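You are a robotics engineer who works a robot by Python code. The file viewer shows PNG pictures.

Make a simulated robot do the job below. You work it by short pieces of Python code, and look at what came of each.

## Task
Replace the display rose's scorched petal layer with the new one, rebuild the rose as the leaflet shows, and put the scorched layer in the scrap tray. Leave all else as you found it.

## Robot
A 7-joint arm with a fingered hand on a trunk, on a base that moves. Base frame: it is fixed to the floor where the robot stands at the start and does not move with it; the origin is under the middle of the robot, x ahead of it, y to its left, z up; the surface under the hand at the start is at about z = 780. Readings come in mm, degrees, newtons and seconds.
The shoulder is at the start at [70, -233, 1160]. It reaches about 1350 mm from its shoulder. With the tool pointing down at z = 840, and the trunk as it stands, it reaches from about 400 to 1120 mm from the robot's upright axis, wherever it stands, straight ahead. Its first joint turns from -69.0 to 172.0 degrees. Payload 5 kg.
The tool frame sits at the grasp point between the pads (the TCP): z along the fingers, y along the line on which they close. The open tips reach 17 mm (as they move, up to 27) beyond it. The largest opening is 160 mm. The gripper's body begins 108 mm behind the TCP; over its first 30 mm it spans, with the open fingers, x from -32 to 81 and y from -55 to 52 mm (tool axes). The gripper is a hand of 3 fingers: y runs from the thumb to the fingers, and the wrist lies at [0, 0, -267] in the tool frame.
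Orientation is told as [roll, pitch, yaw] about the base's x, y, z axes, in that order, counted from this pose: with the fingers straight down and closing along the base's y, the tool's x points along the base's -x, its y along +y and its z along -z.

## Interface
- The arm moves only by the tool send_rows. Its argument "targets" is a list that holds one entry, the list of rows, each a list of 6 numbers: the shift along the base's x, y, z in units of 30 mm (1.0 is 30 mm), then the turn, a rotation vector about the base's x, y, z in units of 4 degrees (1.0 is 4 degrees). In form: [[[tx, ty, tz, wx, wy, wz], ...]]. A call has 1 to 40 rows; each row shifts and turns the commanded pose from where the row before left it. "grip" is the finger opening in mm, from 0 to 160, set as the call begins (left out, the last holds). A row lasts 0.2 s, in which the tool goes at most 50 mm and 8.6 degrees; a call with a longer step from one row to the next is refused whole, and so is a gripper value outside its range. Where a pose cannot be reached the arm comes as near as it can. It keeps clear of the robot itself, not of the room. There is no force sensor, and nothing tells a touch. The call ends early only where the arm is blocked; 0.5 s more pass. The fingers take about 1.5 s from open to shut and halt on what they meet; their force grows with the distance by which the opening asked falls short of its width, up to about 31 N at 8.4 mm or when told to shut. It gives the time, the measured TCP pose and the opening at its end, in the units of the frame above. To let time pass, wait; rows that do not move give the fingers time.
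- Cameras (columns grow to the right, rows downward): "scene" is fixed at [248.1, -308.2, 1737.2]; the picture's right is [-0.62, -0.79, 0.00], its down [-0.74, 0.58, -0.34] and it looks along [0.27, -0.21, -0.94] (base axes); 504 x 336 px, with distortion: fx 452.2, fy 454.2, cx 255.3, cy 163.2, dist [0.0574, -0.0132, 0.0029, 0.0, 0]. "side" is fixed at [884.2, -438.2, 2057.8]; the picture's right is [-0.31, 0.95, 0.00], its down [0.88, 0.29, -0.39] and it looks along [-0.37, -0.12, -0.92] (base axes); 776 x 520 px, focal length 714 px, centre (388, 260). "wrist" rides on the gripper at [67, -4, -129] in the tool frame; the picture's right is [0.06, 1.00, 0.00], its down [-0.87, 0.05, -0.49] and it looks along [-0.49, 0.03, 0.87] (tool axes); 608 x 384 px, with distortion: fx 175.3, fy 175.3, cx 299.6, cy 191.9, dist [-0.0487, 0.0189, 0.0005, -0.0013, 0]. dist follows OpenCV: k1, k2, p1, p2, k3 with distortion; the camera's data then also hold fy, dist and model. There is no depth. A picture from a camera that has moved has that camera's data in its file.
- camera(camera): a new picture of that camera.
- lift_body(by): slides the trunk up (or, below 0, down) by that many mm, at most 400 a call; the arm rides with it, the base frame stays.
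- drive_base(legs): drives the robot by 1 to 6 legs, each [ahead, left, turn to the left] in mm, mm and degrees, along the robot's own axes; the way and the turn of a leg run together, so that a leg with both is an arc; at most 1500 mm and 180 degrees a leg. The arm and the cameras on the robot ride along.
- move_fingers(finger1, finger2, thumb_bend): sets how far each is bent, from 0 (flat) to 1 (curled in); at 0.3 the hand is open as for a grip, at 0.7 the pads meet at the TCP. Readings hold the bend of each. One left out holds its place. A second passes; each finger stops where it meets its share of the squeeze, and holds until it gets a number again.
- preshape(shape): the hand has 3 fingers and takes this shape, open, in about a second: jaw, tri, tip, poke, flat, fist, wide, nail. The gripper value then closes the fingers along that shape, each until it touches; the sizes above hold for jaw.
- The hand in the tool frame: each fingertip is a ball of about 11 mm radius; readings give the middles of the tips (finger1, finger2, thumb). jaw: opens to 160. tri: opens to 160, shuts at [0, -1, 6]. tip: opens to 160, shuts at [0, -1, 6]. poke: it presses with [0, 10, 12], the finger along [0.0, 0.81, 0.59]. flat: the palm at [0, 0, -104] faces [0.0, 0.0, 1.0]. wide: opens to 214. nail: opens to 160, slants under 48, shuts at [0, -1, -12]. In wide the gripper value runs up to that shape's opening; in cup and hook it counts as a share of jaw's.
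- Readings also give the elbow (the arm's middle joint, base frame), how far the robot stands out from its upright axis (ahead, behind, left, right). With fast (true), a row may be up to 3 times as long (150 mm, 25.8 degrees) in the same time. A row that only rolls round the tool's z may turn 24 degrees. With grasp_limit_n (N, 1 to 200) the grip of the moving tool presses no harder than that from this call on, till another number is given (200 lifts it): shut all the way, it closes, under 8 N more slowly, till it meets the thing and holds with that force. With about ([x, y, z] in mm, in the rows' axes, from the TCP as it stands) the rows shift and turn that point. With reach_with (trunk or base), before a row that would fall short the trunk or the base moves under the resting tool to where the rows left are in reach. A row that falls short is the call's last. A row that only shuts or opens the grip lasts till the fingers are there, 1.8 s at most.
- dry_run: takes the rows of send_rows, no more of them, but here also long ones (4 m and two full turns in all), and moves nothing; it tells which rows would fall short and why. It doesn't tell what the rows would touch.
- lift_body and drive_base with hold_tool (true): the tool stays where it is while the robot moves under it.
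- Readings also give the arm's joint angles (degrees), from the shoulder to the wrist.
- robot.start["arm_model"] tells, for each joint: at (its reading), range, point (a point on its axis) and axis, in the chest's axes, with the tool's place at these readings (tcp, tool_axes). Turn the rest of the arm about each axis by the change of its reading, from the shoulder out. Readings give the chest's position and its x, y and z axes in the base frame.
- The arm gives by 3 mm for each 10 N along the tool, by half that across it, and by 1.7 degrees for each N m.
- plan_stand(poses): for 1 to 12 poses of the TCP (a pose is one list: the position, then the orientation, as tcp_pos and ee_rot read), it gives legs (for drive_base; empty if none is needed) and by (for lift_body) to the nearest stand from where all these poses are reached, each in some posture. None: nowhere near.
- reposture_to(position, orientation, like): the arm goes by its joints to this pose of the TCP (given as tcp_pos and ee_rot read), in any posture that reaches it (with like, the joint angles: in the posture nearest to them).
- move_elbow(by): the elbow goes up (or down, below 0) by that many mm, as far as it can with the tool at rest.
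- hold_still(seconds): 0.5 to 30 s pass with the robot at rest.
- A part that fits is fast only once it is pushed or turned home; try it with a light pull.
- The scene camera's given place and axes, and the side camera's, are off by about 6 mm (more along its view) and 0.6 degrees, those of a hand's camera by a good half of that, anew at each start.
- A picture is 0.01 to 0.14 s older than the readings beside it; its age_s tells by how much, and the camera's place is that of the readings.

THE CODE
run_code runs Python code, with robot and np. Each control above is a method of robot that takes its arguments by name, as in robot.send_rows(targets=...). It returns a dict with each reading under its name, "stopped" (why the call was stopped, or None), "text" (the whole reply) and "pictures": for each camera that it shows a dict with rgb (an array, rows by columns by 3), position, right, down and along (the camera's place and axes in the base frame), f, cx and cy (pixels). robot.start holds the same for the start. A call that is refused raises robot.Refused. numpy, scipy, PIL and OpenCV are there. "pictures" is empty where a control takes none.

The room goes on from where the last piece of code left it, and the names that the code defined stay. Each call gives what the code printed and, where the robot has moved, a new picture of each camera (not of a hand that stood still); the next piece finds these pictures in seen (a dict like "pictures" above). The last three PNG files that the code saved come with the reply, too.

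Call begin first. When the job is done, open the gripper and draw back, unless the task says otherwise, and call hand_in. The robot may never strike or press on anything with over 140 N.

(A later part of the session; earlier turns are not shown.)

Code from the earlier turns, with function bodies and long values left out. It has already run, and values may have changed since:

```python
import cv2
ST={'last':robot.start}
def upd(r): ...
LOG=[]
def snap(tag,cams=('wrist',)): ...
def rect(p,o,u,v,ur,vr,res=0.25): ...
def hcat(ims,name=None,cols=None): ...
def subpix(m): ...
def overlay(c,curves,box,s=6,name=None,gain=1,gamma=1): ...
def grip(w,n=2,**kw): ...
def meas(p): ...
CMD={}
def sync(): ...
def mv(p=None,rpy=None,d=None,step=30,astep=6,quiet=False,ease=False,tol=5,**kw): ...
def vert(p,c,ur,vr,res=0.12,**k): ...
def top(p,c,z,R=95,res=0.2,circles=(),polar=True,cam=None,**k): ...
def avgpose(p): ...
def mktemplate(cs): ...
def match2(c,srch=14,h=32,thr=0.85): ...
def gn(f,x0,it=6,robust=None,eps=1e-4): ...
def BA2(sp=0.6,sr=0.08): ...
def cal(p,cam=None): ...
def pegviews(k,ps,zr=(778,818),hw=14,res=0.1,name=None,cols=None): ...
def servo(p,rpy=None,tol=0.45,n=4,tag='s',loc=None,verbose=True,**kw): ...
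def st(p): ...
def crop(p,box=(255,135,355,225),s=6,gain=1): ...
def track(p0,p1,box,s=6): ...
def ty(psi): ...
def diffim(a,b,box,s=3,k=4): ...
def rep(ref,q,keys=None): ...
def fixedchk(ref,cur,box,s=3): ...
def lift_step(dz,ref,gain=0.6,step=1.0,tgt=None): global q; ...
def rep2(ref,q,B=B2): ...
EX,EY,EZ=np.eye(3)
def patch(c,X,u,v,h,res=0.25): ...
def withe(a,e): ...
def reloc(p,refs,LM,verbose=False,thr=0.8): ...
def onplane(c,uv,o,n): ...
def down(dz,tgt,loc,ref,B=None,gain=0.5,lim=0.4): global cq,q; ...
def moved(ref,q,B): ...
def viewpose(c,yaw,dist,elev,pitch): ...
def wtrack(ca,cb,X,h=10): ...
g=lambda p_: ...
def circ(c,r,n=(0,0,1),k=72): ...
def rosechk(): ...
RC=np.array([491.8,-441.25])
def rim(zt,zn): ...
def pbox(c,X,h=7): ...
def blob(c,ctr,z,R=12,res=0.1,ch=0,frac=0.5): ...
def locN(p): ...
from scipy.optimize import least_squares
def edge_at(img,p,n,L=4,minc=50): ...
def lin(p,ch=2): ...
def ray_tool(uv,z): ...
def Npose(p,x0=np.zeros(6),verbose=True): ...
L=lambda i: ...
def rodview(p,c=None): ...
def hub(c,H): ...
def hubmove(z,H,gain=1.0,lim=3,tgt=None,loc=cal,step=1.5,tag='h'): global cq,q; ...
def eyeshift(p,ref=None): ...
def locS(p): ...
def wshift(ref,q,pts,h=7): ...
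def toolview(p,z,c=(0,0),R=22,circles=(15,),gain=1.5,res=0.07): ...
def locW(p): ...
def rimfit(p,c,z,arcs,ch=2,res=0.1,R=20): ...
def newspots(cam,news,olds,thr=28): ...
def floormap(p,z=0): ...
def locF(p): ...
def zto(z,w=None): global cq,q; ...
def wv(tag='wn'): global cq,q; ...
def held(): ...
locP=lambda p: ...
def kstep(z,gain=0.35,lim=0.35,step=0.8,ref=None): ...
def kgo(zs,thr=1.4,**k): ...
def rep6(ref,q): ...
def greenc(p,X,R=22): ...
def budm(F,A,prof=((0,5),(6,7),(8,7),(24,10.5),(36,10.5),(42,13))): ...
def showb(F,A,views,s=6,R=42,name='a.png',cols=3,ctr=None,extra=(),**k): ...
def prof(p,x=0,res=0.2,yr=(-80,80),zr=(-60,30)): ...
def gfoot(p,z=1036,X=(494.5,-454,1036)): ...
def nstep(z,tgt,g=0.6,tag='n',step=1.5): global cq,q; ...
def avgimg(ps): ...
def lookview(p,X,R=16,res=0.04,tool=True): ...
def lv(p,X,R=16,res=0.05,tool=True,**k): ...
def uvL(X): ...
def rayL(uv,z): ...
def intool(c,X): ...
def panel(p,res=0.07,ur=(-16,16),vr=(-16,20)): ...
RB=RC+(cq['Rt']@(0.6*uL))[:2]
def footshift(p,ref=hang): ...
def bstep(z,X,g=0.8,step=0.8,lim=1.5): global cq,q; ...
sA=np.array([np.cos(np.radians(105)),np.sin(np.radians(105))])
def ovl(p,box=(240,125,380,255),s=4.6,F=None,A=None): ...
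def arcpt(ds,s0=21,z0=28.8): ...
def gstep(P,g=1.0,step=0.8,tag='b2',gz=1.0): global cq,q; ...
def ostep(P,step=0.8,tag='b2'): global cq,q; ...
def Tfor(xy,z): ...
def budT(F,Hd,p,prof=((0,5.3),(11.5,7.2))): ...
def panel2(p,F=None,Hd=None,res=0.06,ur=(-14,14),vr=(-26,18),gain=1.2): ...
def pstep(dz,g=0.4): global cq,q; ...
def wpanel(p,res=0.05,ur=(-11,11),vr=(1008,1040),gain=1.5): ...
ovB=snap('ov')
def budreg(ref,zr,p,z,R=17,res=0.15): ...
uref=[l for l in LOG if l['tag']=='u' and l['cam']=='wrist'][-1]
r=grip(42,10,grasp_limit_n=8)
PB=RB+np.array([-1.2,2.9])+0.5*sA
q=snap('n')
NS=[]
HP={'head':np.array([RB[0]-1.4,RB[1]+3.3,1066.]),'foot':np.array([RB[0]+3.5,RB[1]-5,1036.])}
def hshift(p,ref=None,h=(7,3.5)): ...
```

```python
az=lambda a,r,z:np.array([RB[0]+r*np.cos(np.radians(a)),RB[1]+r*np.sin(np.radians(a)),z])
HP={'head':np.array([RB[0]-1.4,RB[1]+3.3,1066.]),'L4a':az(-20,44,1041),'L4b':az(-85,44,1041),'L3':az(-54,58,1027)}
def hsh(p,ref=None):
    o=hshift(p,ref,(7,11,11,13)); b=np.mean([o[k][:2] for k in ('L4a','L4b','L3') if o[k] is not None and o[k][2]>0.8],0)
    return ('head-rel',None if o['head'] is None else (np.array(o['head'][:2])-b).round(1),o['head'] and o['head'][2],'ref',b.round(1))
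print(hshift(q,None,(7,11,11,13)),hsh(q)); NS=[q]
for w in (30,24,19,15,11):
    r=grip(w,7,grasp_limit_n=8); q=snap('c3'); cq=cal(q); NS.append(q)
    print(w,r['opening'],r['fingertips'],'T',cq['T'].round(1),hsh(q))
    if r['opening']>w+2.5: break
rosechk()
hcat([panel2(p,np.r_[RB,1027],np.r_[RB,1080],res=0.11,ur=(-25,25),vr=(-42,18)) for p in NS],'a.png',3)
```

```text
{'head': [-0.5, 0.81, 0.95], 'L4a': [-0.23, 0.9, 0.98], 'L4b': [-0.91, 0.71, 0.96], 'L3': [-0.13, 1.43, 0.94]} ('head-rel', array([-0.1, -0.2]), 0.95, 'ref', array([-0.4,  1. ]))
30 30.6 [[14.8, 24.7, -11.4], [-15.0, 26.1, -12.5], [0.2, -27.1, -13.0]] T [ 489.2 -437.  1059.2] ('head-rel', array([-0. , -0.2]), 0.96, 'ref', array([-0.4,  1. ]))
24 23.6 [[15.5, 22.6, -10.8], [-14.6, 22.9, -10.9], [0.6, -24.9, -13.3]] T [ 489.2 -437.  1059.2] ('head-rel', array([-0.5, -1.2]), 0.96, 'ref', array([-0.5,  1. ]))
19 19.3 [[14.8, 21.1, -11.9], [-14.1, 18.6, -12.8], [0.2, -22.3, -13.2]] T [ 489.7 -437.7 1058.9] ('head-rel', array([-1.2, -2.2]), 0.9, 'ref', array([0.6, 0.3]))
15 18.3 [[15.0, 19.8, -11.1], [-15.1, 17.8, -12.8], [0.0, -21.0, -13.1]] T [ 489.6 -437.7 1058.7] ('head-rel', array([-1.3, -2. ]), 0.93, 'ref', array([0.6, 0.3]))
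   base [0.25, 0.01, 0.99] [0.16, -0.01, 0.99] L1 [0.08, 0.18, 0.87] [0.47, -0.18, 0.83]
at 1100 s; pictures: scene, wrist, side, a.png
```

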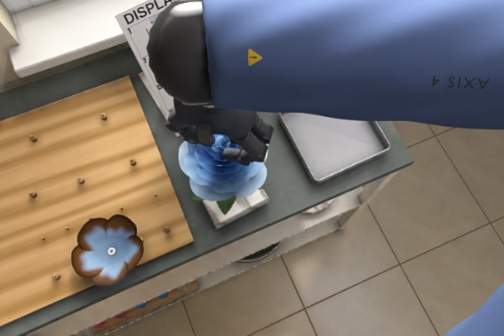

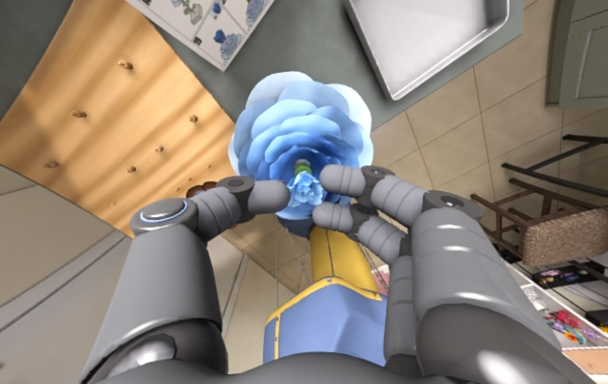

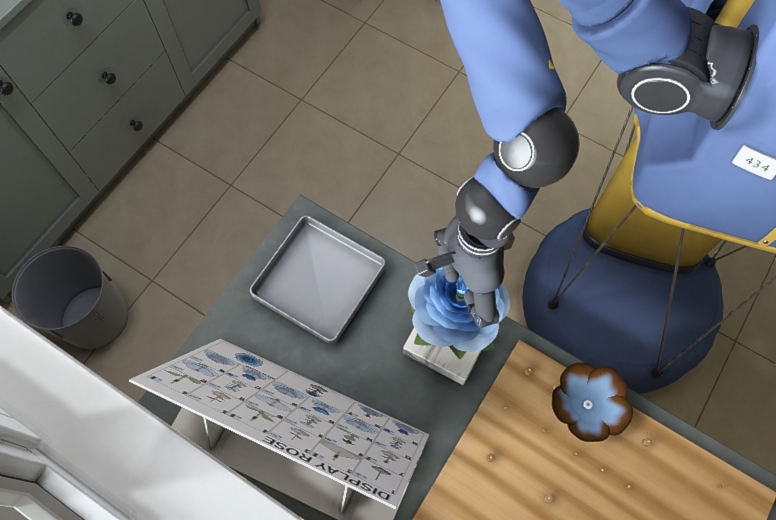

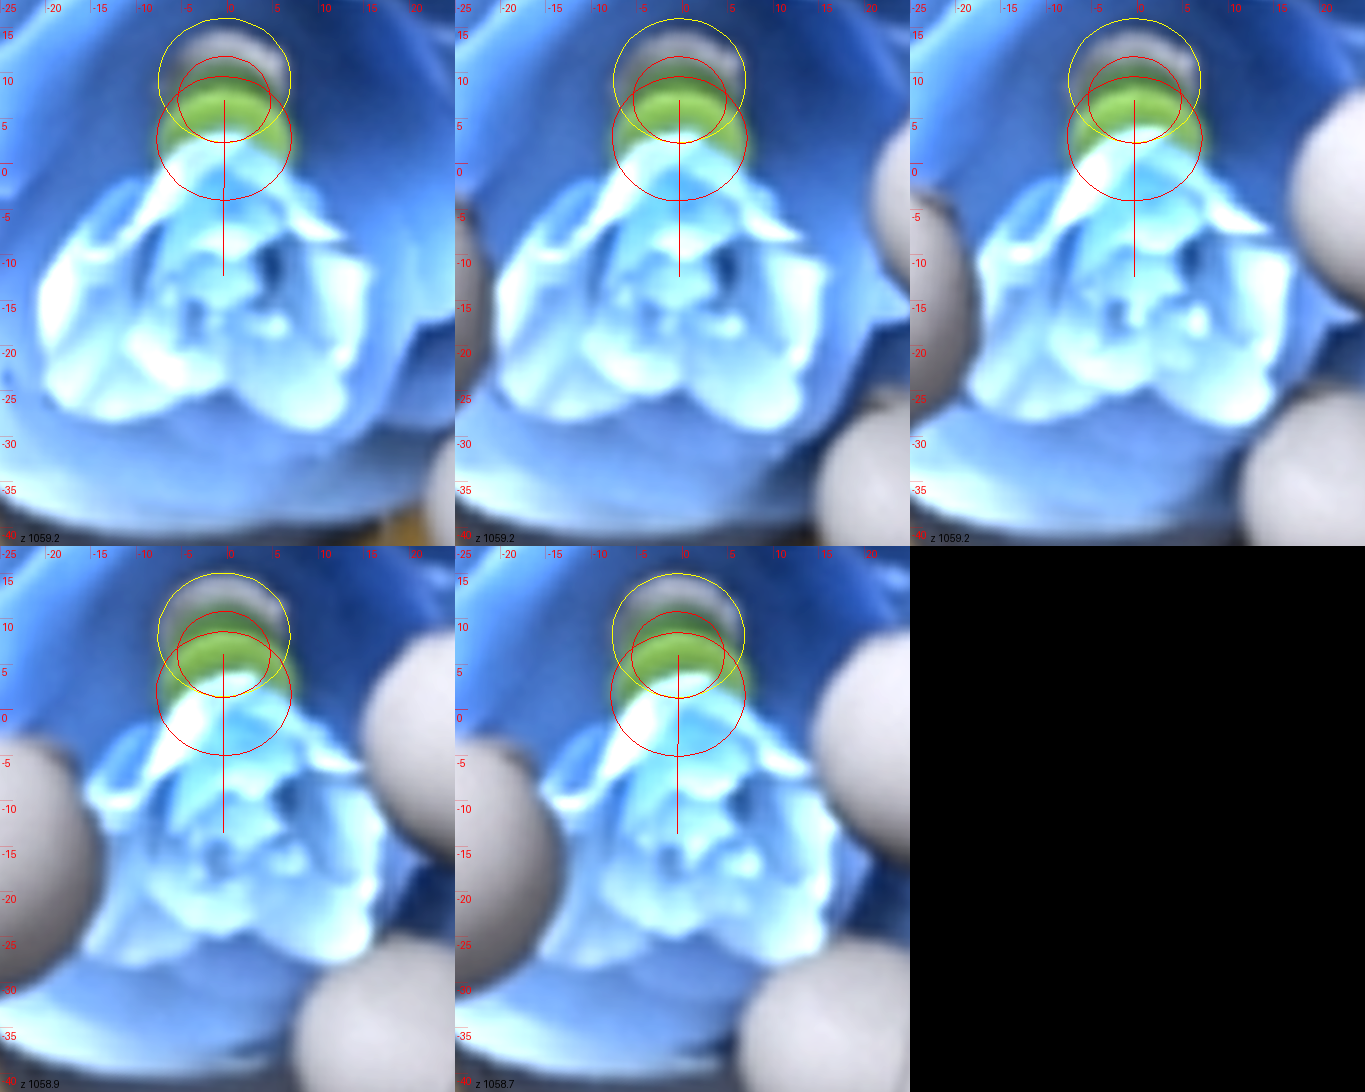

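```python
def headc(t=None):
    t=np.array(t or ST['last']['fingertips']); P=np.array([[8,t[0,1]-8],[-8,t[1,1]-8]]); yt=t[2,1]+8
    s=least_squares(lambda x:np.r_[np.linalg.norm(P-x[:2],axis=1)-x[2],x[1]-yt-x[2]],[0,0,13]); return s.x.round(1)
def rodT(p):
    o=hshift(p,None,(7,11,11,13)); b=np.mean([o[k][:2] for k in ('L4a','L4b','L3') if o[k] is not None and o[k][2]>0.8],0)
    return intool(cal(p),[*(RB+b),1034]).round(1)
print(headc(),rodT(q)); NS=[q]
r=grip(18.5,5); print(r['opening'],r['fingertips'])
for i in range(4):
    e=np.clip((rodT(q)[:2]-np.array([0.6,0.3])),-1.3,1.3)
    if np.linalg.norm(e)<0.4: break
    mv(d=np.r_[(cq['Rt']@np.r_[e,0])[:2],0],step=0.6,quiet=True); q=rosechk(); cq=cal(q); NS.append(q); r=ST['last']
    print('rod',rodT(q),'head',headc(),r['opening'],r['fingertips'],hsh(q),'cmd-T',(CMD['p']-cq['T']).round(1))
hcat([panel2(p,np.r_[RB,1027],np.r_[RB,1080],res=0.11,ur=(-25,25),vr=(-42,18)) for p in NS],'a.png',3)
```

```text
[ 1.3  0.3 13.3] [ 4.4  0.2 24.6]
19.6 [[15.8, 20.2, -11.4], [-15.1, 17.8, -12.8], [0.5, -22.4, -13.5]]
   base [0.25, 0.01, 0.99] [0.16, -0.02, 0.99] L1 [0.08, 0.2, 0.87] [0.47, -0.17, 0.83]
rod [ 2.4  0.2 25.3] head [ 0.5  0.7 13.8] 18.6 [[15.8, 20.2, -11.4], [-14.7, 19.5, -11.6], [0.0, -21.1, -12.7]] ('head-rel', array([-0.3, -3.7]), 0.89, 'ref', array([-0.1,  0.3])) cmd-T [-1.3 -0.7 -1.7]
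   base [0.26, 0.02, 0.99] [0.16, -0.02, 0.99] L1 [0.1, 0.21, 0.86] [0.47, -0.17, 0.83]
rod [ 1.2  0.6 24.8] head [ 0.6  0.7 13.8] 18.6 [[14.7, 20.3, -11.8], [-14.7, 19.5, -11.6], [0.0, -21.1, -12.7]] ('head-rel', array([ 0.7, -4.5]), 0.87, 'ref', array([ 0.7, -0.3])) cmd-T [-2.3 -0.3 -1.2]
   base [0.26, 0.01, 0.99] [0.16, -0.01, 0.99] L1 [0.1, 0.23, 0.86] [0.47, -0.17, 0.83]
rod [ 1.1  0.5 24.8] head [ 0.6  0.7 13.8] 18.6 [[14.7, 20.3, -11.8], [-14.7, 19.5, -11.6], [0.0, -21.1, -12.7]] ('head-rel', array([ 0.8, -4.5]), 0.88, 'ref', array([ 0.7, -0.2])) cmd-T [-2.1 -1.  -1.2]
   base [0.26, 0.01, 0.99] [0.16, -0.02, 0.99] L1 [0.1, 0.24, 0.86] [0.47, -0.17, 0.83]
rod [ 0.9  0.5 24.9] head [ 0.6  0.7 13.8] 18.8 [[14.7, 20.3, -11.8], [-14.7, 19.5, -11.6], [0.0, -21.1, -12.7]] ('head-rel', None, None, 'ref', array([ 0.7, -0.2])) cmd-T [-2.1 -1.3 -1.3]
at 1105 s; pictures: scene, wrist, side, a.png
```

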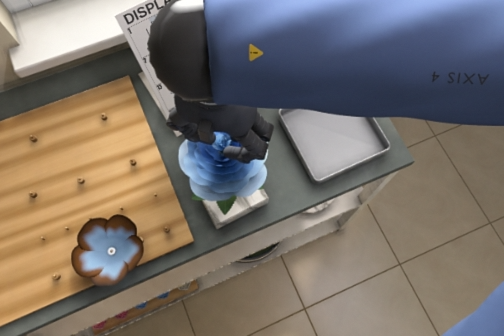

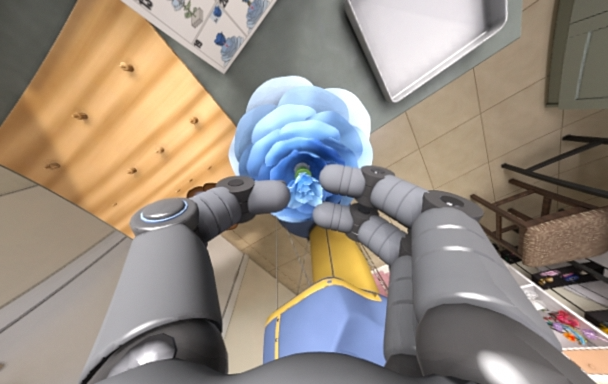

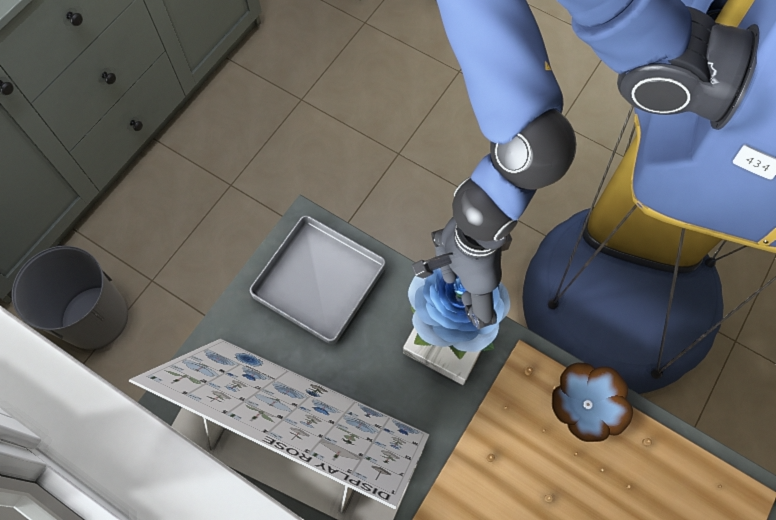

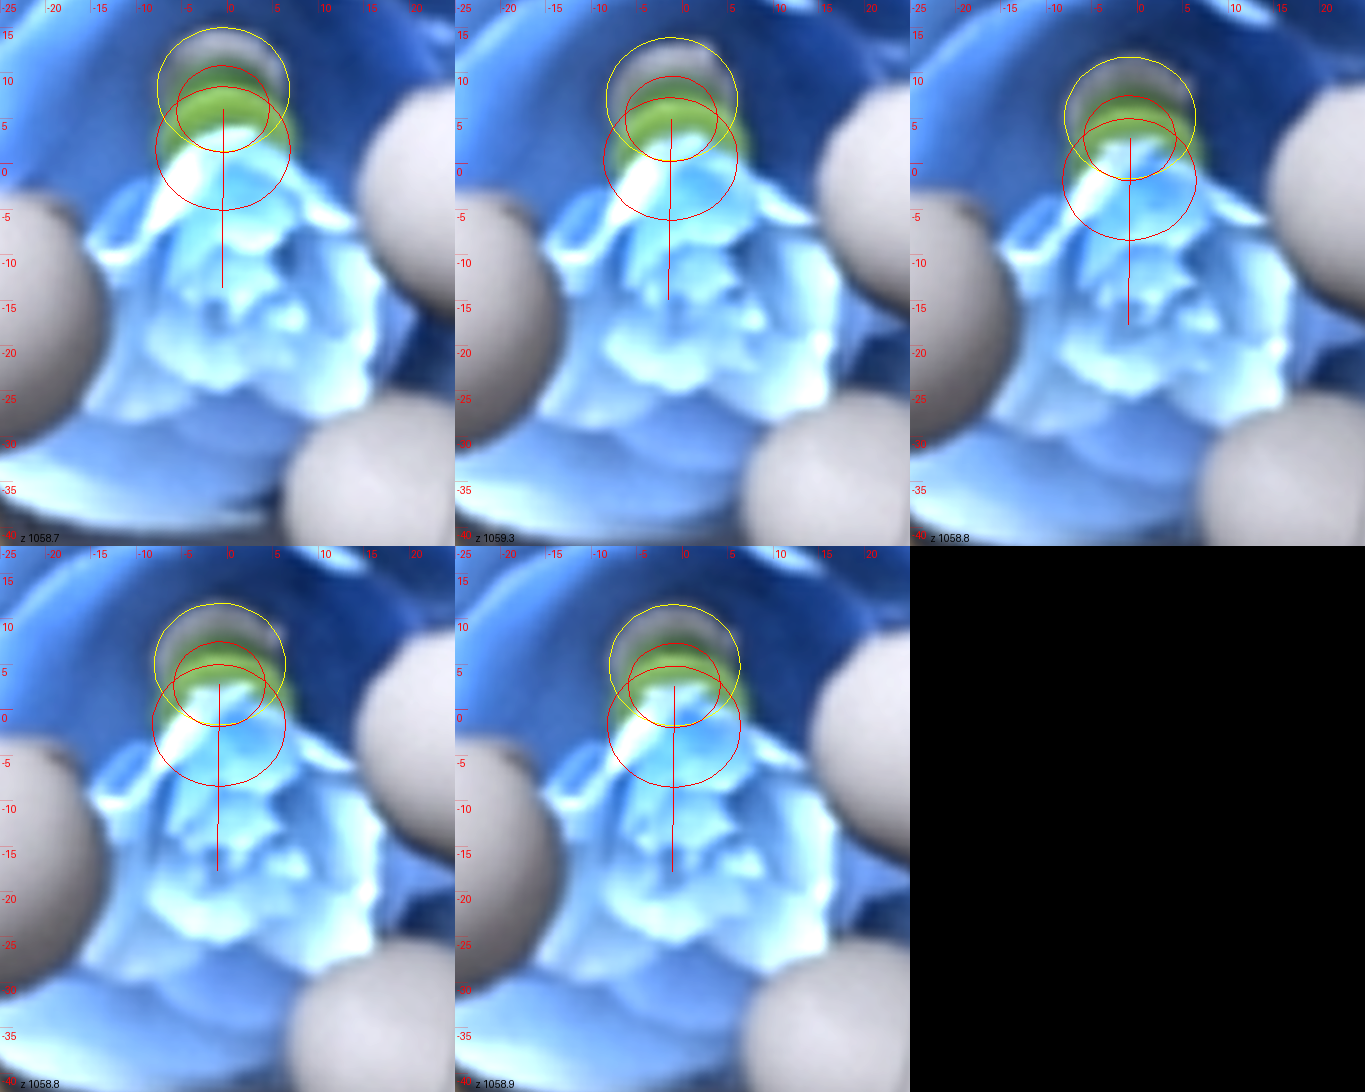

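```python
r=grip(13,7,grasp_limit_n=9); q=snap('p'); cq=cal(q); NS=[q]; print(r['opening'],r['fingertips'],'rod',rodT(q),'head',headc())
def pstep2(dz,g=0.4,want=(0.6,0.5)):
    global q,cq
    e=np.clip((rodT(q)[:2]-np.array(want))*g,-0.4,0.4); w=(cq['Rt']@np.r_[e,0])[:2]
    mv(d=[w[0],w[1],dz],step=0.6,quiet=True,tol=10); q=rosechk(); cq=cal(q); r=ST['last']
    print('z',cq['T'][2].round(1),r['tcp_pos'][2],'rod',rodT(q),'head',headc(),'cmd-T',(CMD['p']-cq['T']).round(1),'nm',cq['nm'],r['opening'],r['fingertips']); return q
for i in range(5):
    NS.append(pstep2(-1.0))
    if CMD['p'][2]-cq['T'][2]<-5.5: break
hcat([panel2(p,np.r_[RB,1025],np.r_[RB,1080],res=0.11,ur=(-25,25),vr=(-42,18)) for p in NS],'a.png',3)
```

```text
18.3 [[15.4, 19.5, -11.9], [-14.7, 19.5, -11.6], [0.1, -20.9, -13.9]] rod [ 0.3  0.1 24.8] head [ 0.   0.6 13.5]
   base [0.26, 0.02, 0.99] [0.17, -0.02, 0.99] L1 [0.09, 0.26, 0.86] [0.47, -0.17, 0.83]
z 1058.7 1058.1 rod [ 0.1  0.1 24.7] head [ 0.   0.6 13.5] cmd-T [-2.1  0.1 -2.1] nm 5 18.7 [[15.4, 19.5, -11.9], [-14.7, 19.5, -11.6], [0.1, -20.9, -13.9]]
   base [0.26, 0.01, 0.99] [0.17, -0.02, 0.99] L1 [0.1, 0.24, 0.86] [0.47, -0.18, 0.83]
z 1058.5 1058.0 rod [ 0.5  0.5 24.5] head [ 0.   0.6 13.5] cmd-T [-1.9 -0.6 -2.9] nm 5 19.3 [[15.4, 19.5, -11.9], [-14.7, 19.5, -11.6], [0.1, -20.9, -13.9]]
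   base [0.26, 0.01, 0.99] [0.16, -0.01, 0.99] L1 [0.1, 0.25, 0.86] [0.47, -0.17, 0.83]
z 1058.5 1057.9 rod [ 0.4  0.3 24.5] head [ 0.   0.6 13.5] cmd-T [-2.1 -0.3 -3.9] nm 5 18.9 [[15.4, 19.5, -11.9], [-14.7, 19.5, -11.6], [0.1, -20.9, -13.9]]
   base [0.26, 0.01, 0.99] [0.16, -0.02, 0.99] L1 [0.09, 0.21, 0.86] [0.48, -0.18, 0.83]
z 1058.1 1058.1 rod [ 0.7  0.9 24.1] head [ 0.   0.6 13.5] cmd-T [-1.1 -1.6 -4.6] nm 4 19.5 [[15.4, 19.5, -11.9], [-14.7, 19.5, -11.6], [0.1, -20.9, -13.9]]
   base [0.26, 0.01, 0.99] [0.17, -0.02, 0.99] L1 [0.1, 0.23, 0.86] [0.48, -0.17, 0.83]
z 1055.0 1054.7 rod [ 0.5  0.6 21. ] head [ 0.   0.6 13.5] cmd-T [-1.9 -1.1 -2.5] nm 3 19.6 [[15.4, 19.5, -11.9], [-14.7, 19.5, -11.6], [0.1, -20.9, -13.9]]
at 1109 s; pictures: scene, wrist, side, a.png
```

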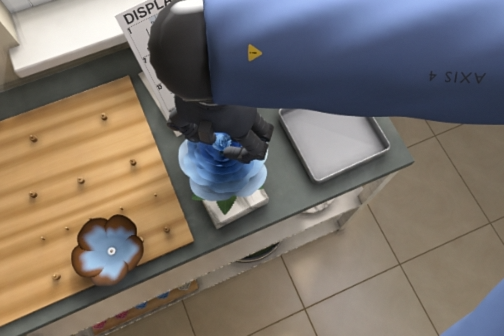

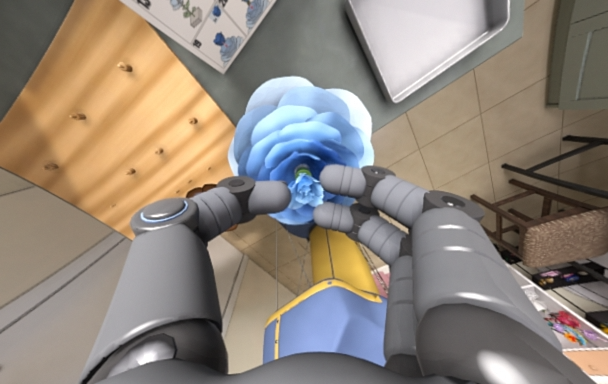

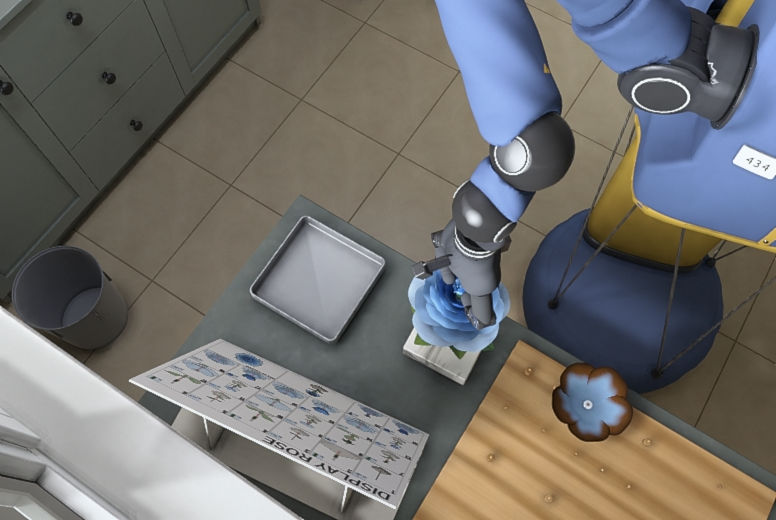

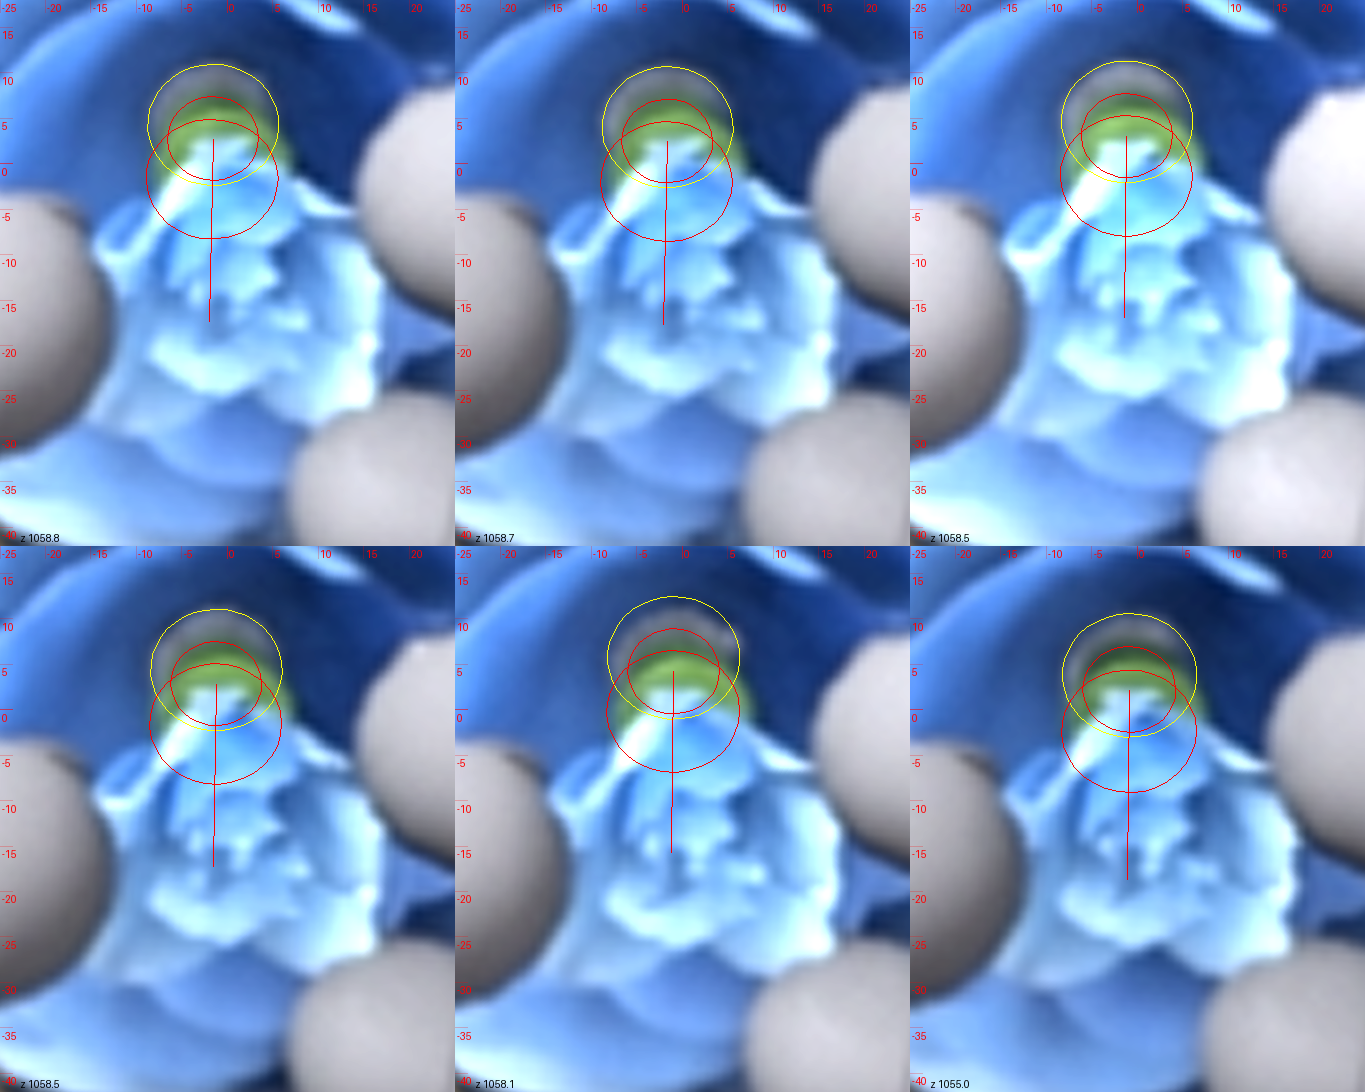

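```python
NS=[q]
for i in range(3):
    NS.append(pstep2(-1.0))
    if CMD['p'][2]-cq['T'][2]<-5.5: break
hcat([wpanel(LOG[91])]+[wpanel(p) for p in NS],'a.png',3)
```

```text
base [0.26, 0.01, 0.99] [0.16, -0.01, 0.99] L1 [0.1, 0.23, 0.86] [0.48, -0.18, 0.83]
z 1055.0 1054.7 rod [ 0.3  0.8 21. ] head [ 0.2  0.5 13.4] cmd-T [-2.3 -0.8 -3.4] nm 4 19.6 [[15.4, 19.5, -11.9], [-14.6, 19.2, -13.4], [0.1, -20.9, -13.9]]
   base [0.26, 0.01, 0.99] [0.16, -0.01, 0.99] L1 [0.1, 0.24, 0.86] [0.48, -0.17, 0.83]
z 1055.0 1054.4 rod [ 0.3  0.7 21. ] head [ 0.2  0.5 13.4] cmd-T [-2.6 -0.4 -4.4] nm 5 19.6 [[15.4, 19.5, -11.9], [-14.6, 19.2, -13.4], [0.1, -20.9, -13.9]]
   base [0.26, 0.01, 0.99] [0.16, -0.02, 0.99] L1 [0.11, 0.21, 0.86] [0.48, -0.17, 0.83]
z 1053.7 1053.3 rod [ 0.6  0.7 19.7] head [ 0.7  0.4 13.3] cmd-T [-2.6 -0.6 -4.1] nm 5 19.6 [[15.4, 19.5, -11.9], [-15.3, 18.4, -13.0], [0.1, -20.9, -13.9]]
at 1111 s; pictures: scene, wrist, side, a.png
```

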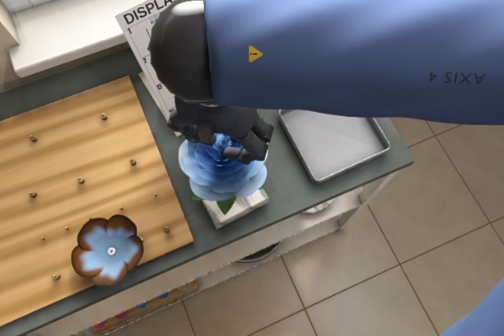

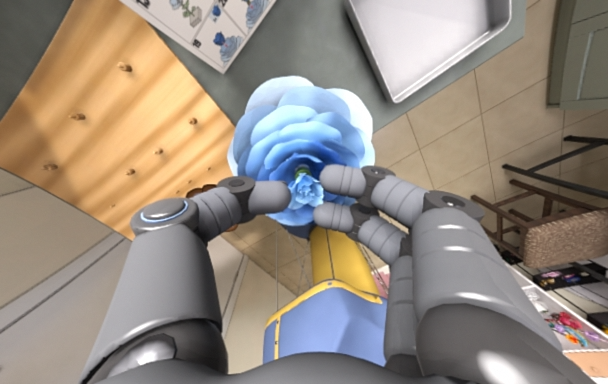

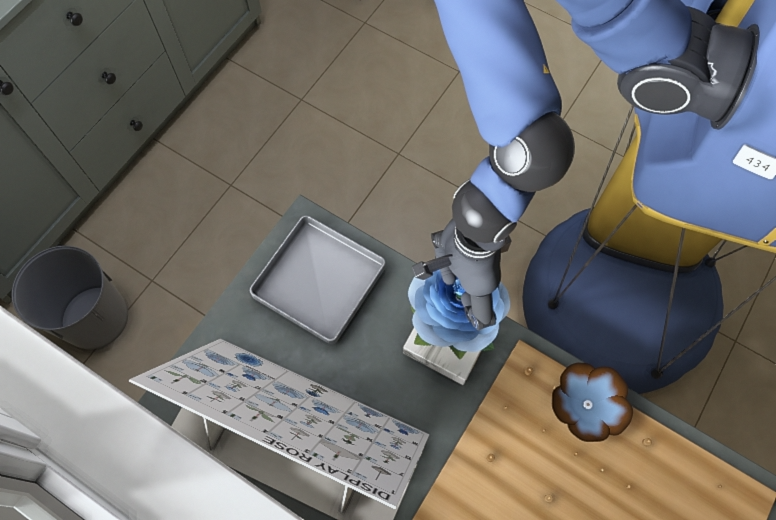

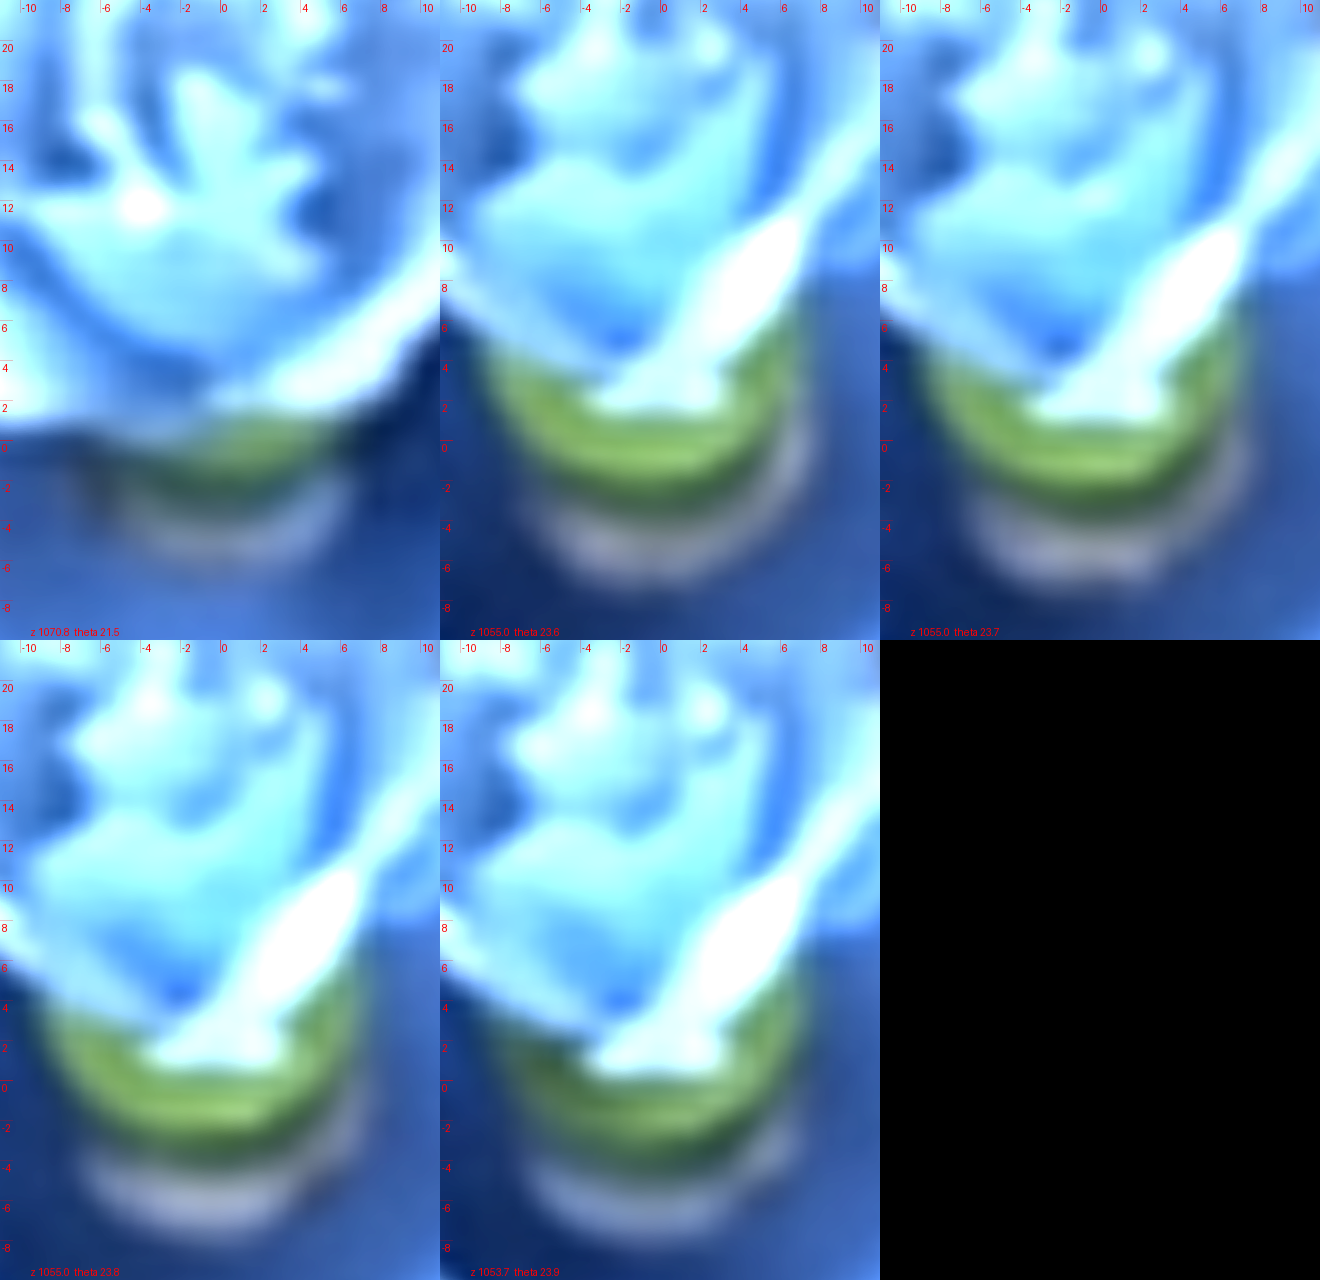

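```python
mv(d=[0.3,-0.3,2.8],step=0.8,quiet=True,tol=10); q=snap('p'); cq=cal(q); print(cq['T'].round(1),(CMD['p']-cq['T']).round(1),rodT(q))
r=grip(24,5); q=snap('p'); cq=cal(q); print(r['opening'],cq['T'].round(1),rodT(q))
mv(d=[0,0,4.3],step=1.2,quiet=True); q=snap('p'); cq=cal(q); print(cq['T'].round(1),rodT(q))
for i in range(2):
    e=rodT(q)[:2]-np.array([0.3,0.5])
    if np.linalg.norm(e)<0.4: break
    mv(d=np.r_[(cq['Rt']@np.r_[e,0])[:2],0],step=0.6,quiet=True); q=snap('p'); cq=cal(q); print(cq['T'].round(1),rodT(q))
grip(20,5); r=grip(13,7,grasp_limit_n=10); q=rosechk(); cq=cal(q); NS=[q]; print(r['opening'],r['fingertips'],'rod',rodT(q),'head',headc(),cq['T'].round(1),(CMD['p']-cq['T']).round(1))
for i in range(7):
    NS.append(pstep2(-1.0,want=(0.4,0.5)))
    if CMD['p'][2]-cq['T'][2]<-6.5 or cq['T'][2]<1054: break
hcat([wpanel(p,res=0.065) for p in NS],'a.png',4)
```

```text
[ 492.7 -441.7 1055. ] [-2.9 -0.2 -2.6] [-0.9  1.3 21. ]
22.4 [ 492.3 -441.7 1054.5] [-0.7  1.  20.5]
[ 492.2 -441.4 1058.5] [ 0.2  1.  24.5]
[ 492.2 -441.3 1058.5] [ 0.2  1.  24.5]
[ 490.8 -442.1 1058.3] [ 0.2 -0.1 24.3]
   base [0.21, -0.01, 0.99] [0.16, -0.02, 0.99] L1 [0.05, 0.17, 0.86] [0.48, -0.15, 0.83]
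18.0 [[14.1, 20.9, -10.9], [-14.9, 18.2, -13.0], [0.6, -19.9, -14.5]] rod [ 0.4 -0.  24.7] head [ 1.7  1.3 13.2] [ 491.3 -441.8 1058.7] [-2.4 -0.6 -2. ]
   base [0.21, -0.0, 0.99] [0.16, -0.01, 0.99] L1 [0.05, 0.19, 0.87] [0.48, -0.14, 0.83]
z 1058.6 1058.8 rod [ 0.1  0.1 24.6] head [ 1.7  1.3 13.2] cmd-T [-2.5 -0.3 -2.9] nm 5 17.9 [[14.1, 20.9, -10.9], [-14.9, 18.2, -13.0], [0.6, -19.9, -14.5]]
   base [0.21, -0.01, 0.99] [0.16, -0.02, 0.99] L1 [0.03, 0.24, 0.86] [0.49, -0.15, 0.83]
z 1058.5 1058.6 rod [ 0.4 -0.1 24.5] head [ 1.7  1.3 13.2] cmd-T [-2.1 -0.3 -3.8] nm 5 18.2 [[14.1, 20.9, -10.9], [-14.9, 18.2, -13.0], [0.6, -19.9, -14.5]]
   base [0.21, 0.0, 0.99] [0.17, -0.02, 0.99] L1 [0.01, 0.3, 0.86] [0.5, -0.12, 0.83]
z 1058.3 1057.6 rod [ 0.5  0.1 24.3] head [ 1.7  1.3 13.2] cmd-T [-1.9 -0.5 -4.6] nm 5 18.3 [[14.1, 20.9, -10.9], [-14.9, 18.2, -13.0], [0.6, -19.9, -14.5]]
   base [0.26, 0.01, 0.99] [0.22, -0.03, 0.99] L1 [0.13, 0.53, 0.86] [0.71, -0.18, 0.82]
z 1055.7 1055.3 rod [ 0.9  1.3 21.7] head [ 0.8  0.6 11.6] cmd-T [-3.1 -0.8 -3. ] nm 5 16.8 [[14.9, 17.6, -12.6], [-15.0, 16.1, -12.4], [0.5, -19.0, -13.5]]
   base [0.64, -0.11, 0.99] [0.27, -0.05, 0.96] L1 [0.55, 0.79, 0.86] [1.88, -0.99, 0.76]
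z 1056.1 1055.7 rod [-0.4 -2.  22.1] head [ 0.9  1.  10.8] cmd-T [-3.4 -0.9 -4.4] nm 5 14.8 [[15.6, 17.2, -11.9], [-15.5, 15.1, -12.6], [-0.4, -17.8, -15.1]]
   base [0.68, -0.12, 0.98] [0.26, -0.04, 0.96] L1 [0.56, 0.68, 0.85] [1.99, -0.93, 0.77]
z 1054.2 1054.1 rod [-0.1 -2.9 20.2] head [ 0.6  0.8 11.7] cmd-T [-1.7 -0.4 -3.5] nm 4 13.8 [[15.2, 17.9, -11.7], [-15.0, 16.7, -12.2], [0.8, -18.9, -14.4]]
   base [0.73, -0.1, 0.98] [0.25, -0.03, 0.96] L1 [0.6, 0.69, 0.87] [2.18, -1.0, 0.76]
z 1053.4 1053.2 rod [-1.1 -0.7 19.4] head [ 0.7  0.8 11.7] cmd-T [-1.6 -0.9 -3.7] nm 3 14.5 [[15.2, 17.9, -11.7], [-14.9, 16.5, -12.5], [0.8, -18.9, -14.4]]
at 1126 s; pictures: scene, wrist, side, a.png
```

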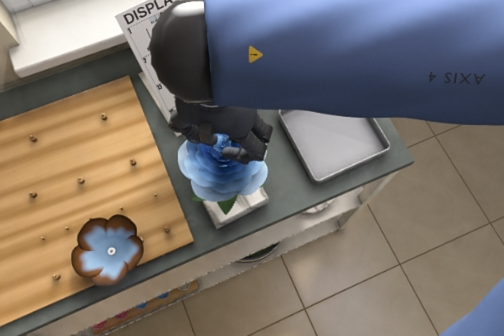

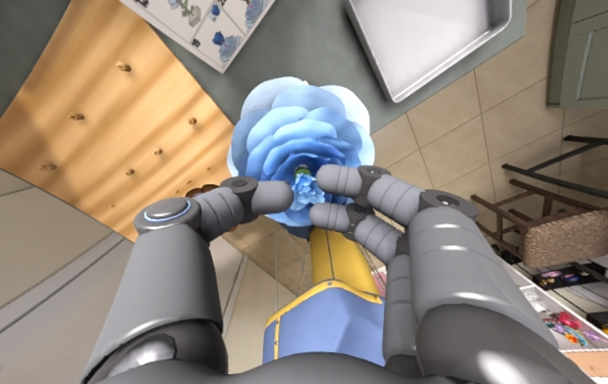

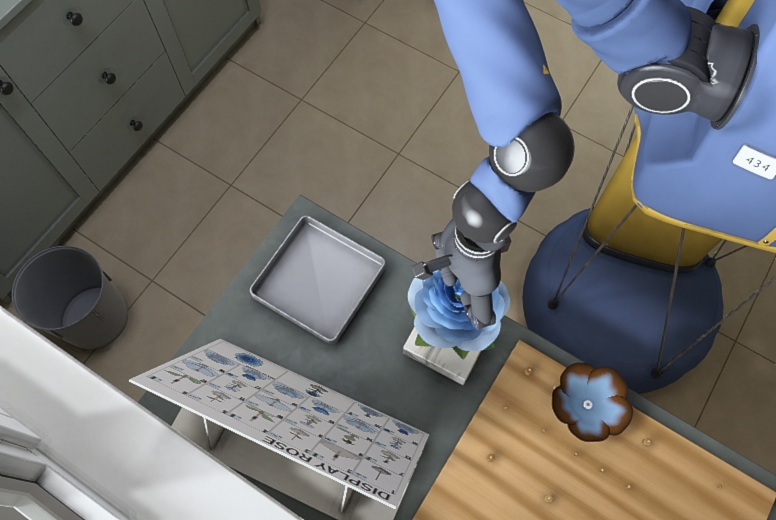

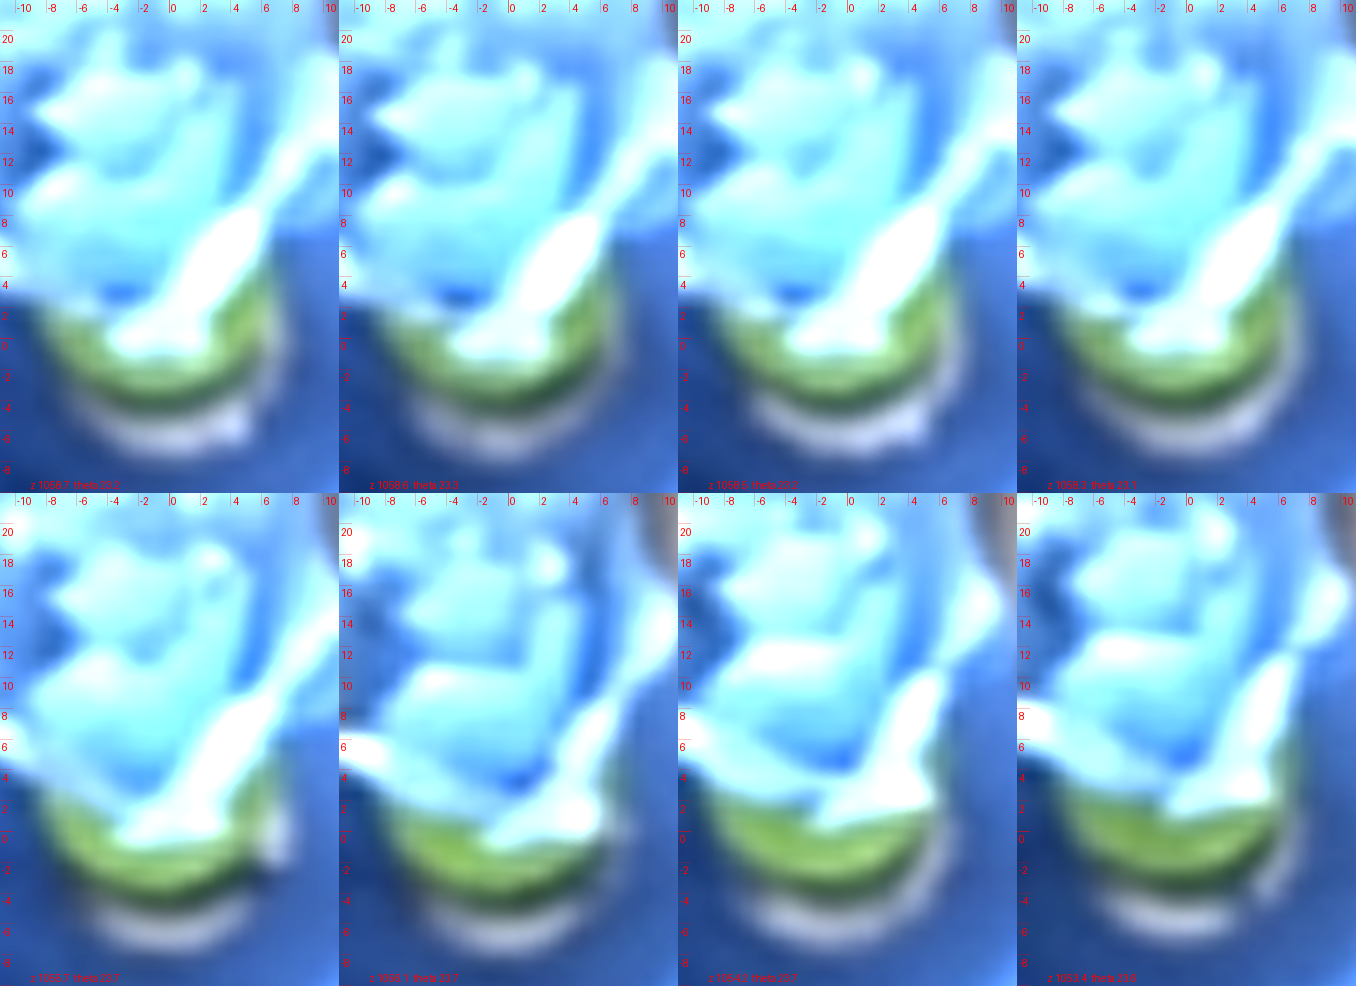

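```python
mv(d=[0,0,2.0],step=1,quiet=True,tol=10)
for w in (19,24,32,42): r=grip(w,4)
q=rosechk(); cq=cal(q); print(cq['T'].round(1))
mv(d=[0,0,70],step=8,quiet=True)
upd(robot.preshape(shape='jaw')); grip(160,4)
mv([548.6,-444.4,1125],rpy=[0,0,0],quiet=True,ease=True)
mv([548.6,-444.4,1106.8],rpy=[0,0,0],quiet=True,step=8)
ovC=rosechk(); st(ovC)
print(budreg(LOG[98],1063,ovC,1063)); print(budreg(LOG[12],1063,ovC,1063))
hcat([top(ovB,RC,1050,R=62,res=0.178),top(ovC,RC,1050,R=62,res=0.178),top(ovB,RC,1000,R=100,res=0.287),top(ovC,RC,1000,R=100,res=0.287)],'a.png',2)
```

```text
base [0.48, -0.05, 0.99] [0.24, -0.02, 0.96] L1 [0.41, 0.67, 0.87] [2.42, -1.21, 0.76]
[ 490.8 -440.1 1052.8]
   base [0.47, -0.04, 0.99] [0.24, -0.01, 0.96] L1 [0.57, 1.06, 0.84] [2.33, -0.88, 0.8]
[ 549.37 -445.11 1107.45] [0.25 0.13 0.03] nm 77 open 158.8 [[14.9, 90.3, 5.9], [-14.6, 90.0, 6.1], [-0.4, -91.8, 5.2]] [0.3, 0.3, 0.3]
[(0.89, -26, -0.15, 0.15), (0.88, -24, -0.15, 0.15), (0.87, -28, -0.15, 0.15), (0.85, -22, -0.15, 0.3)]
[(0.91, -20, -0.3, -0.75), (0.91, -22, -0.3, -0.75), (0.89, -18, -0.3, -0.6), (0.88, -24, -0.3, -0.75)]
at 1149 s; pictures: scene, wrist, side, a.png
```

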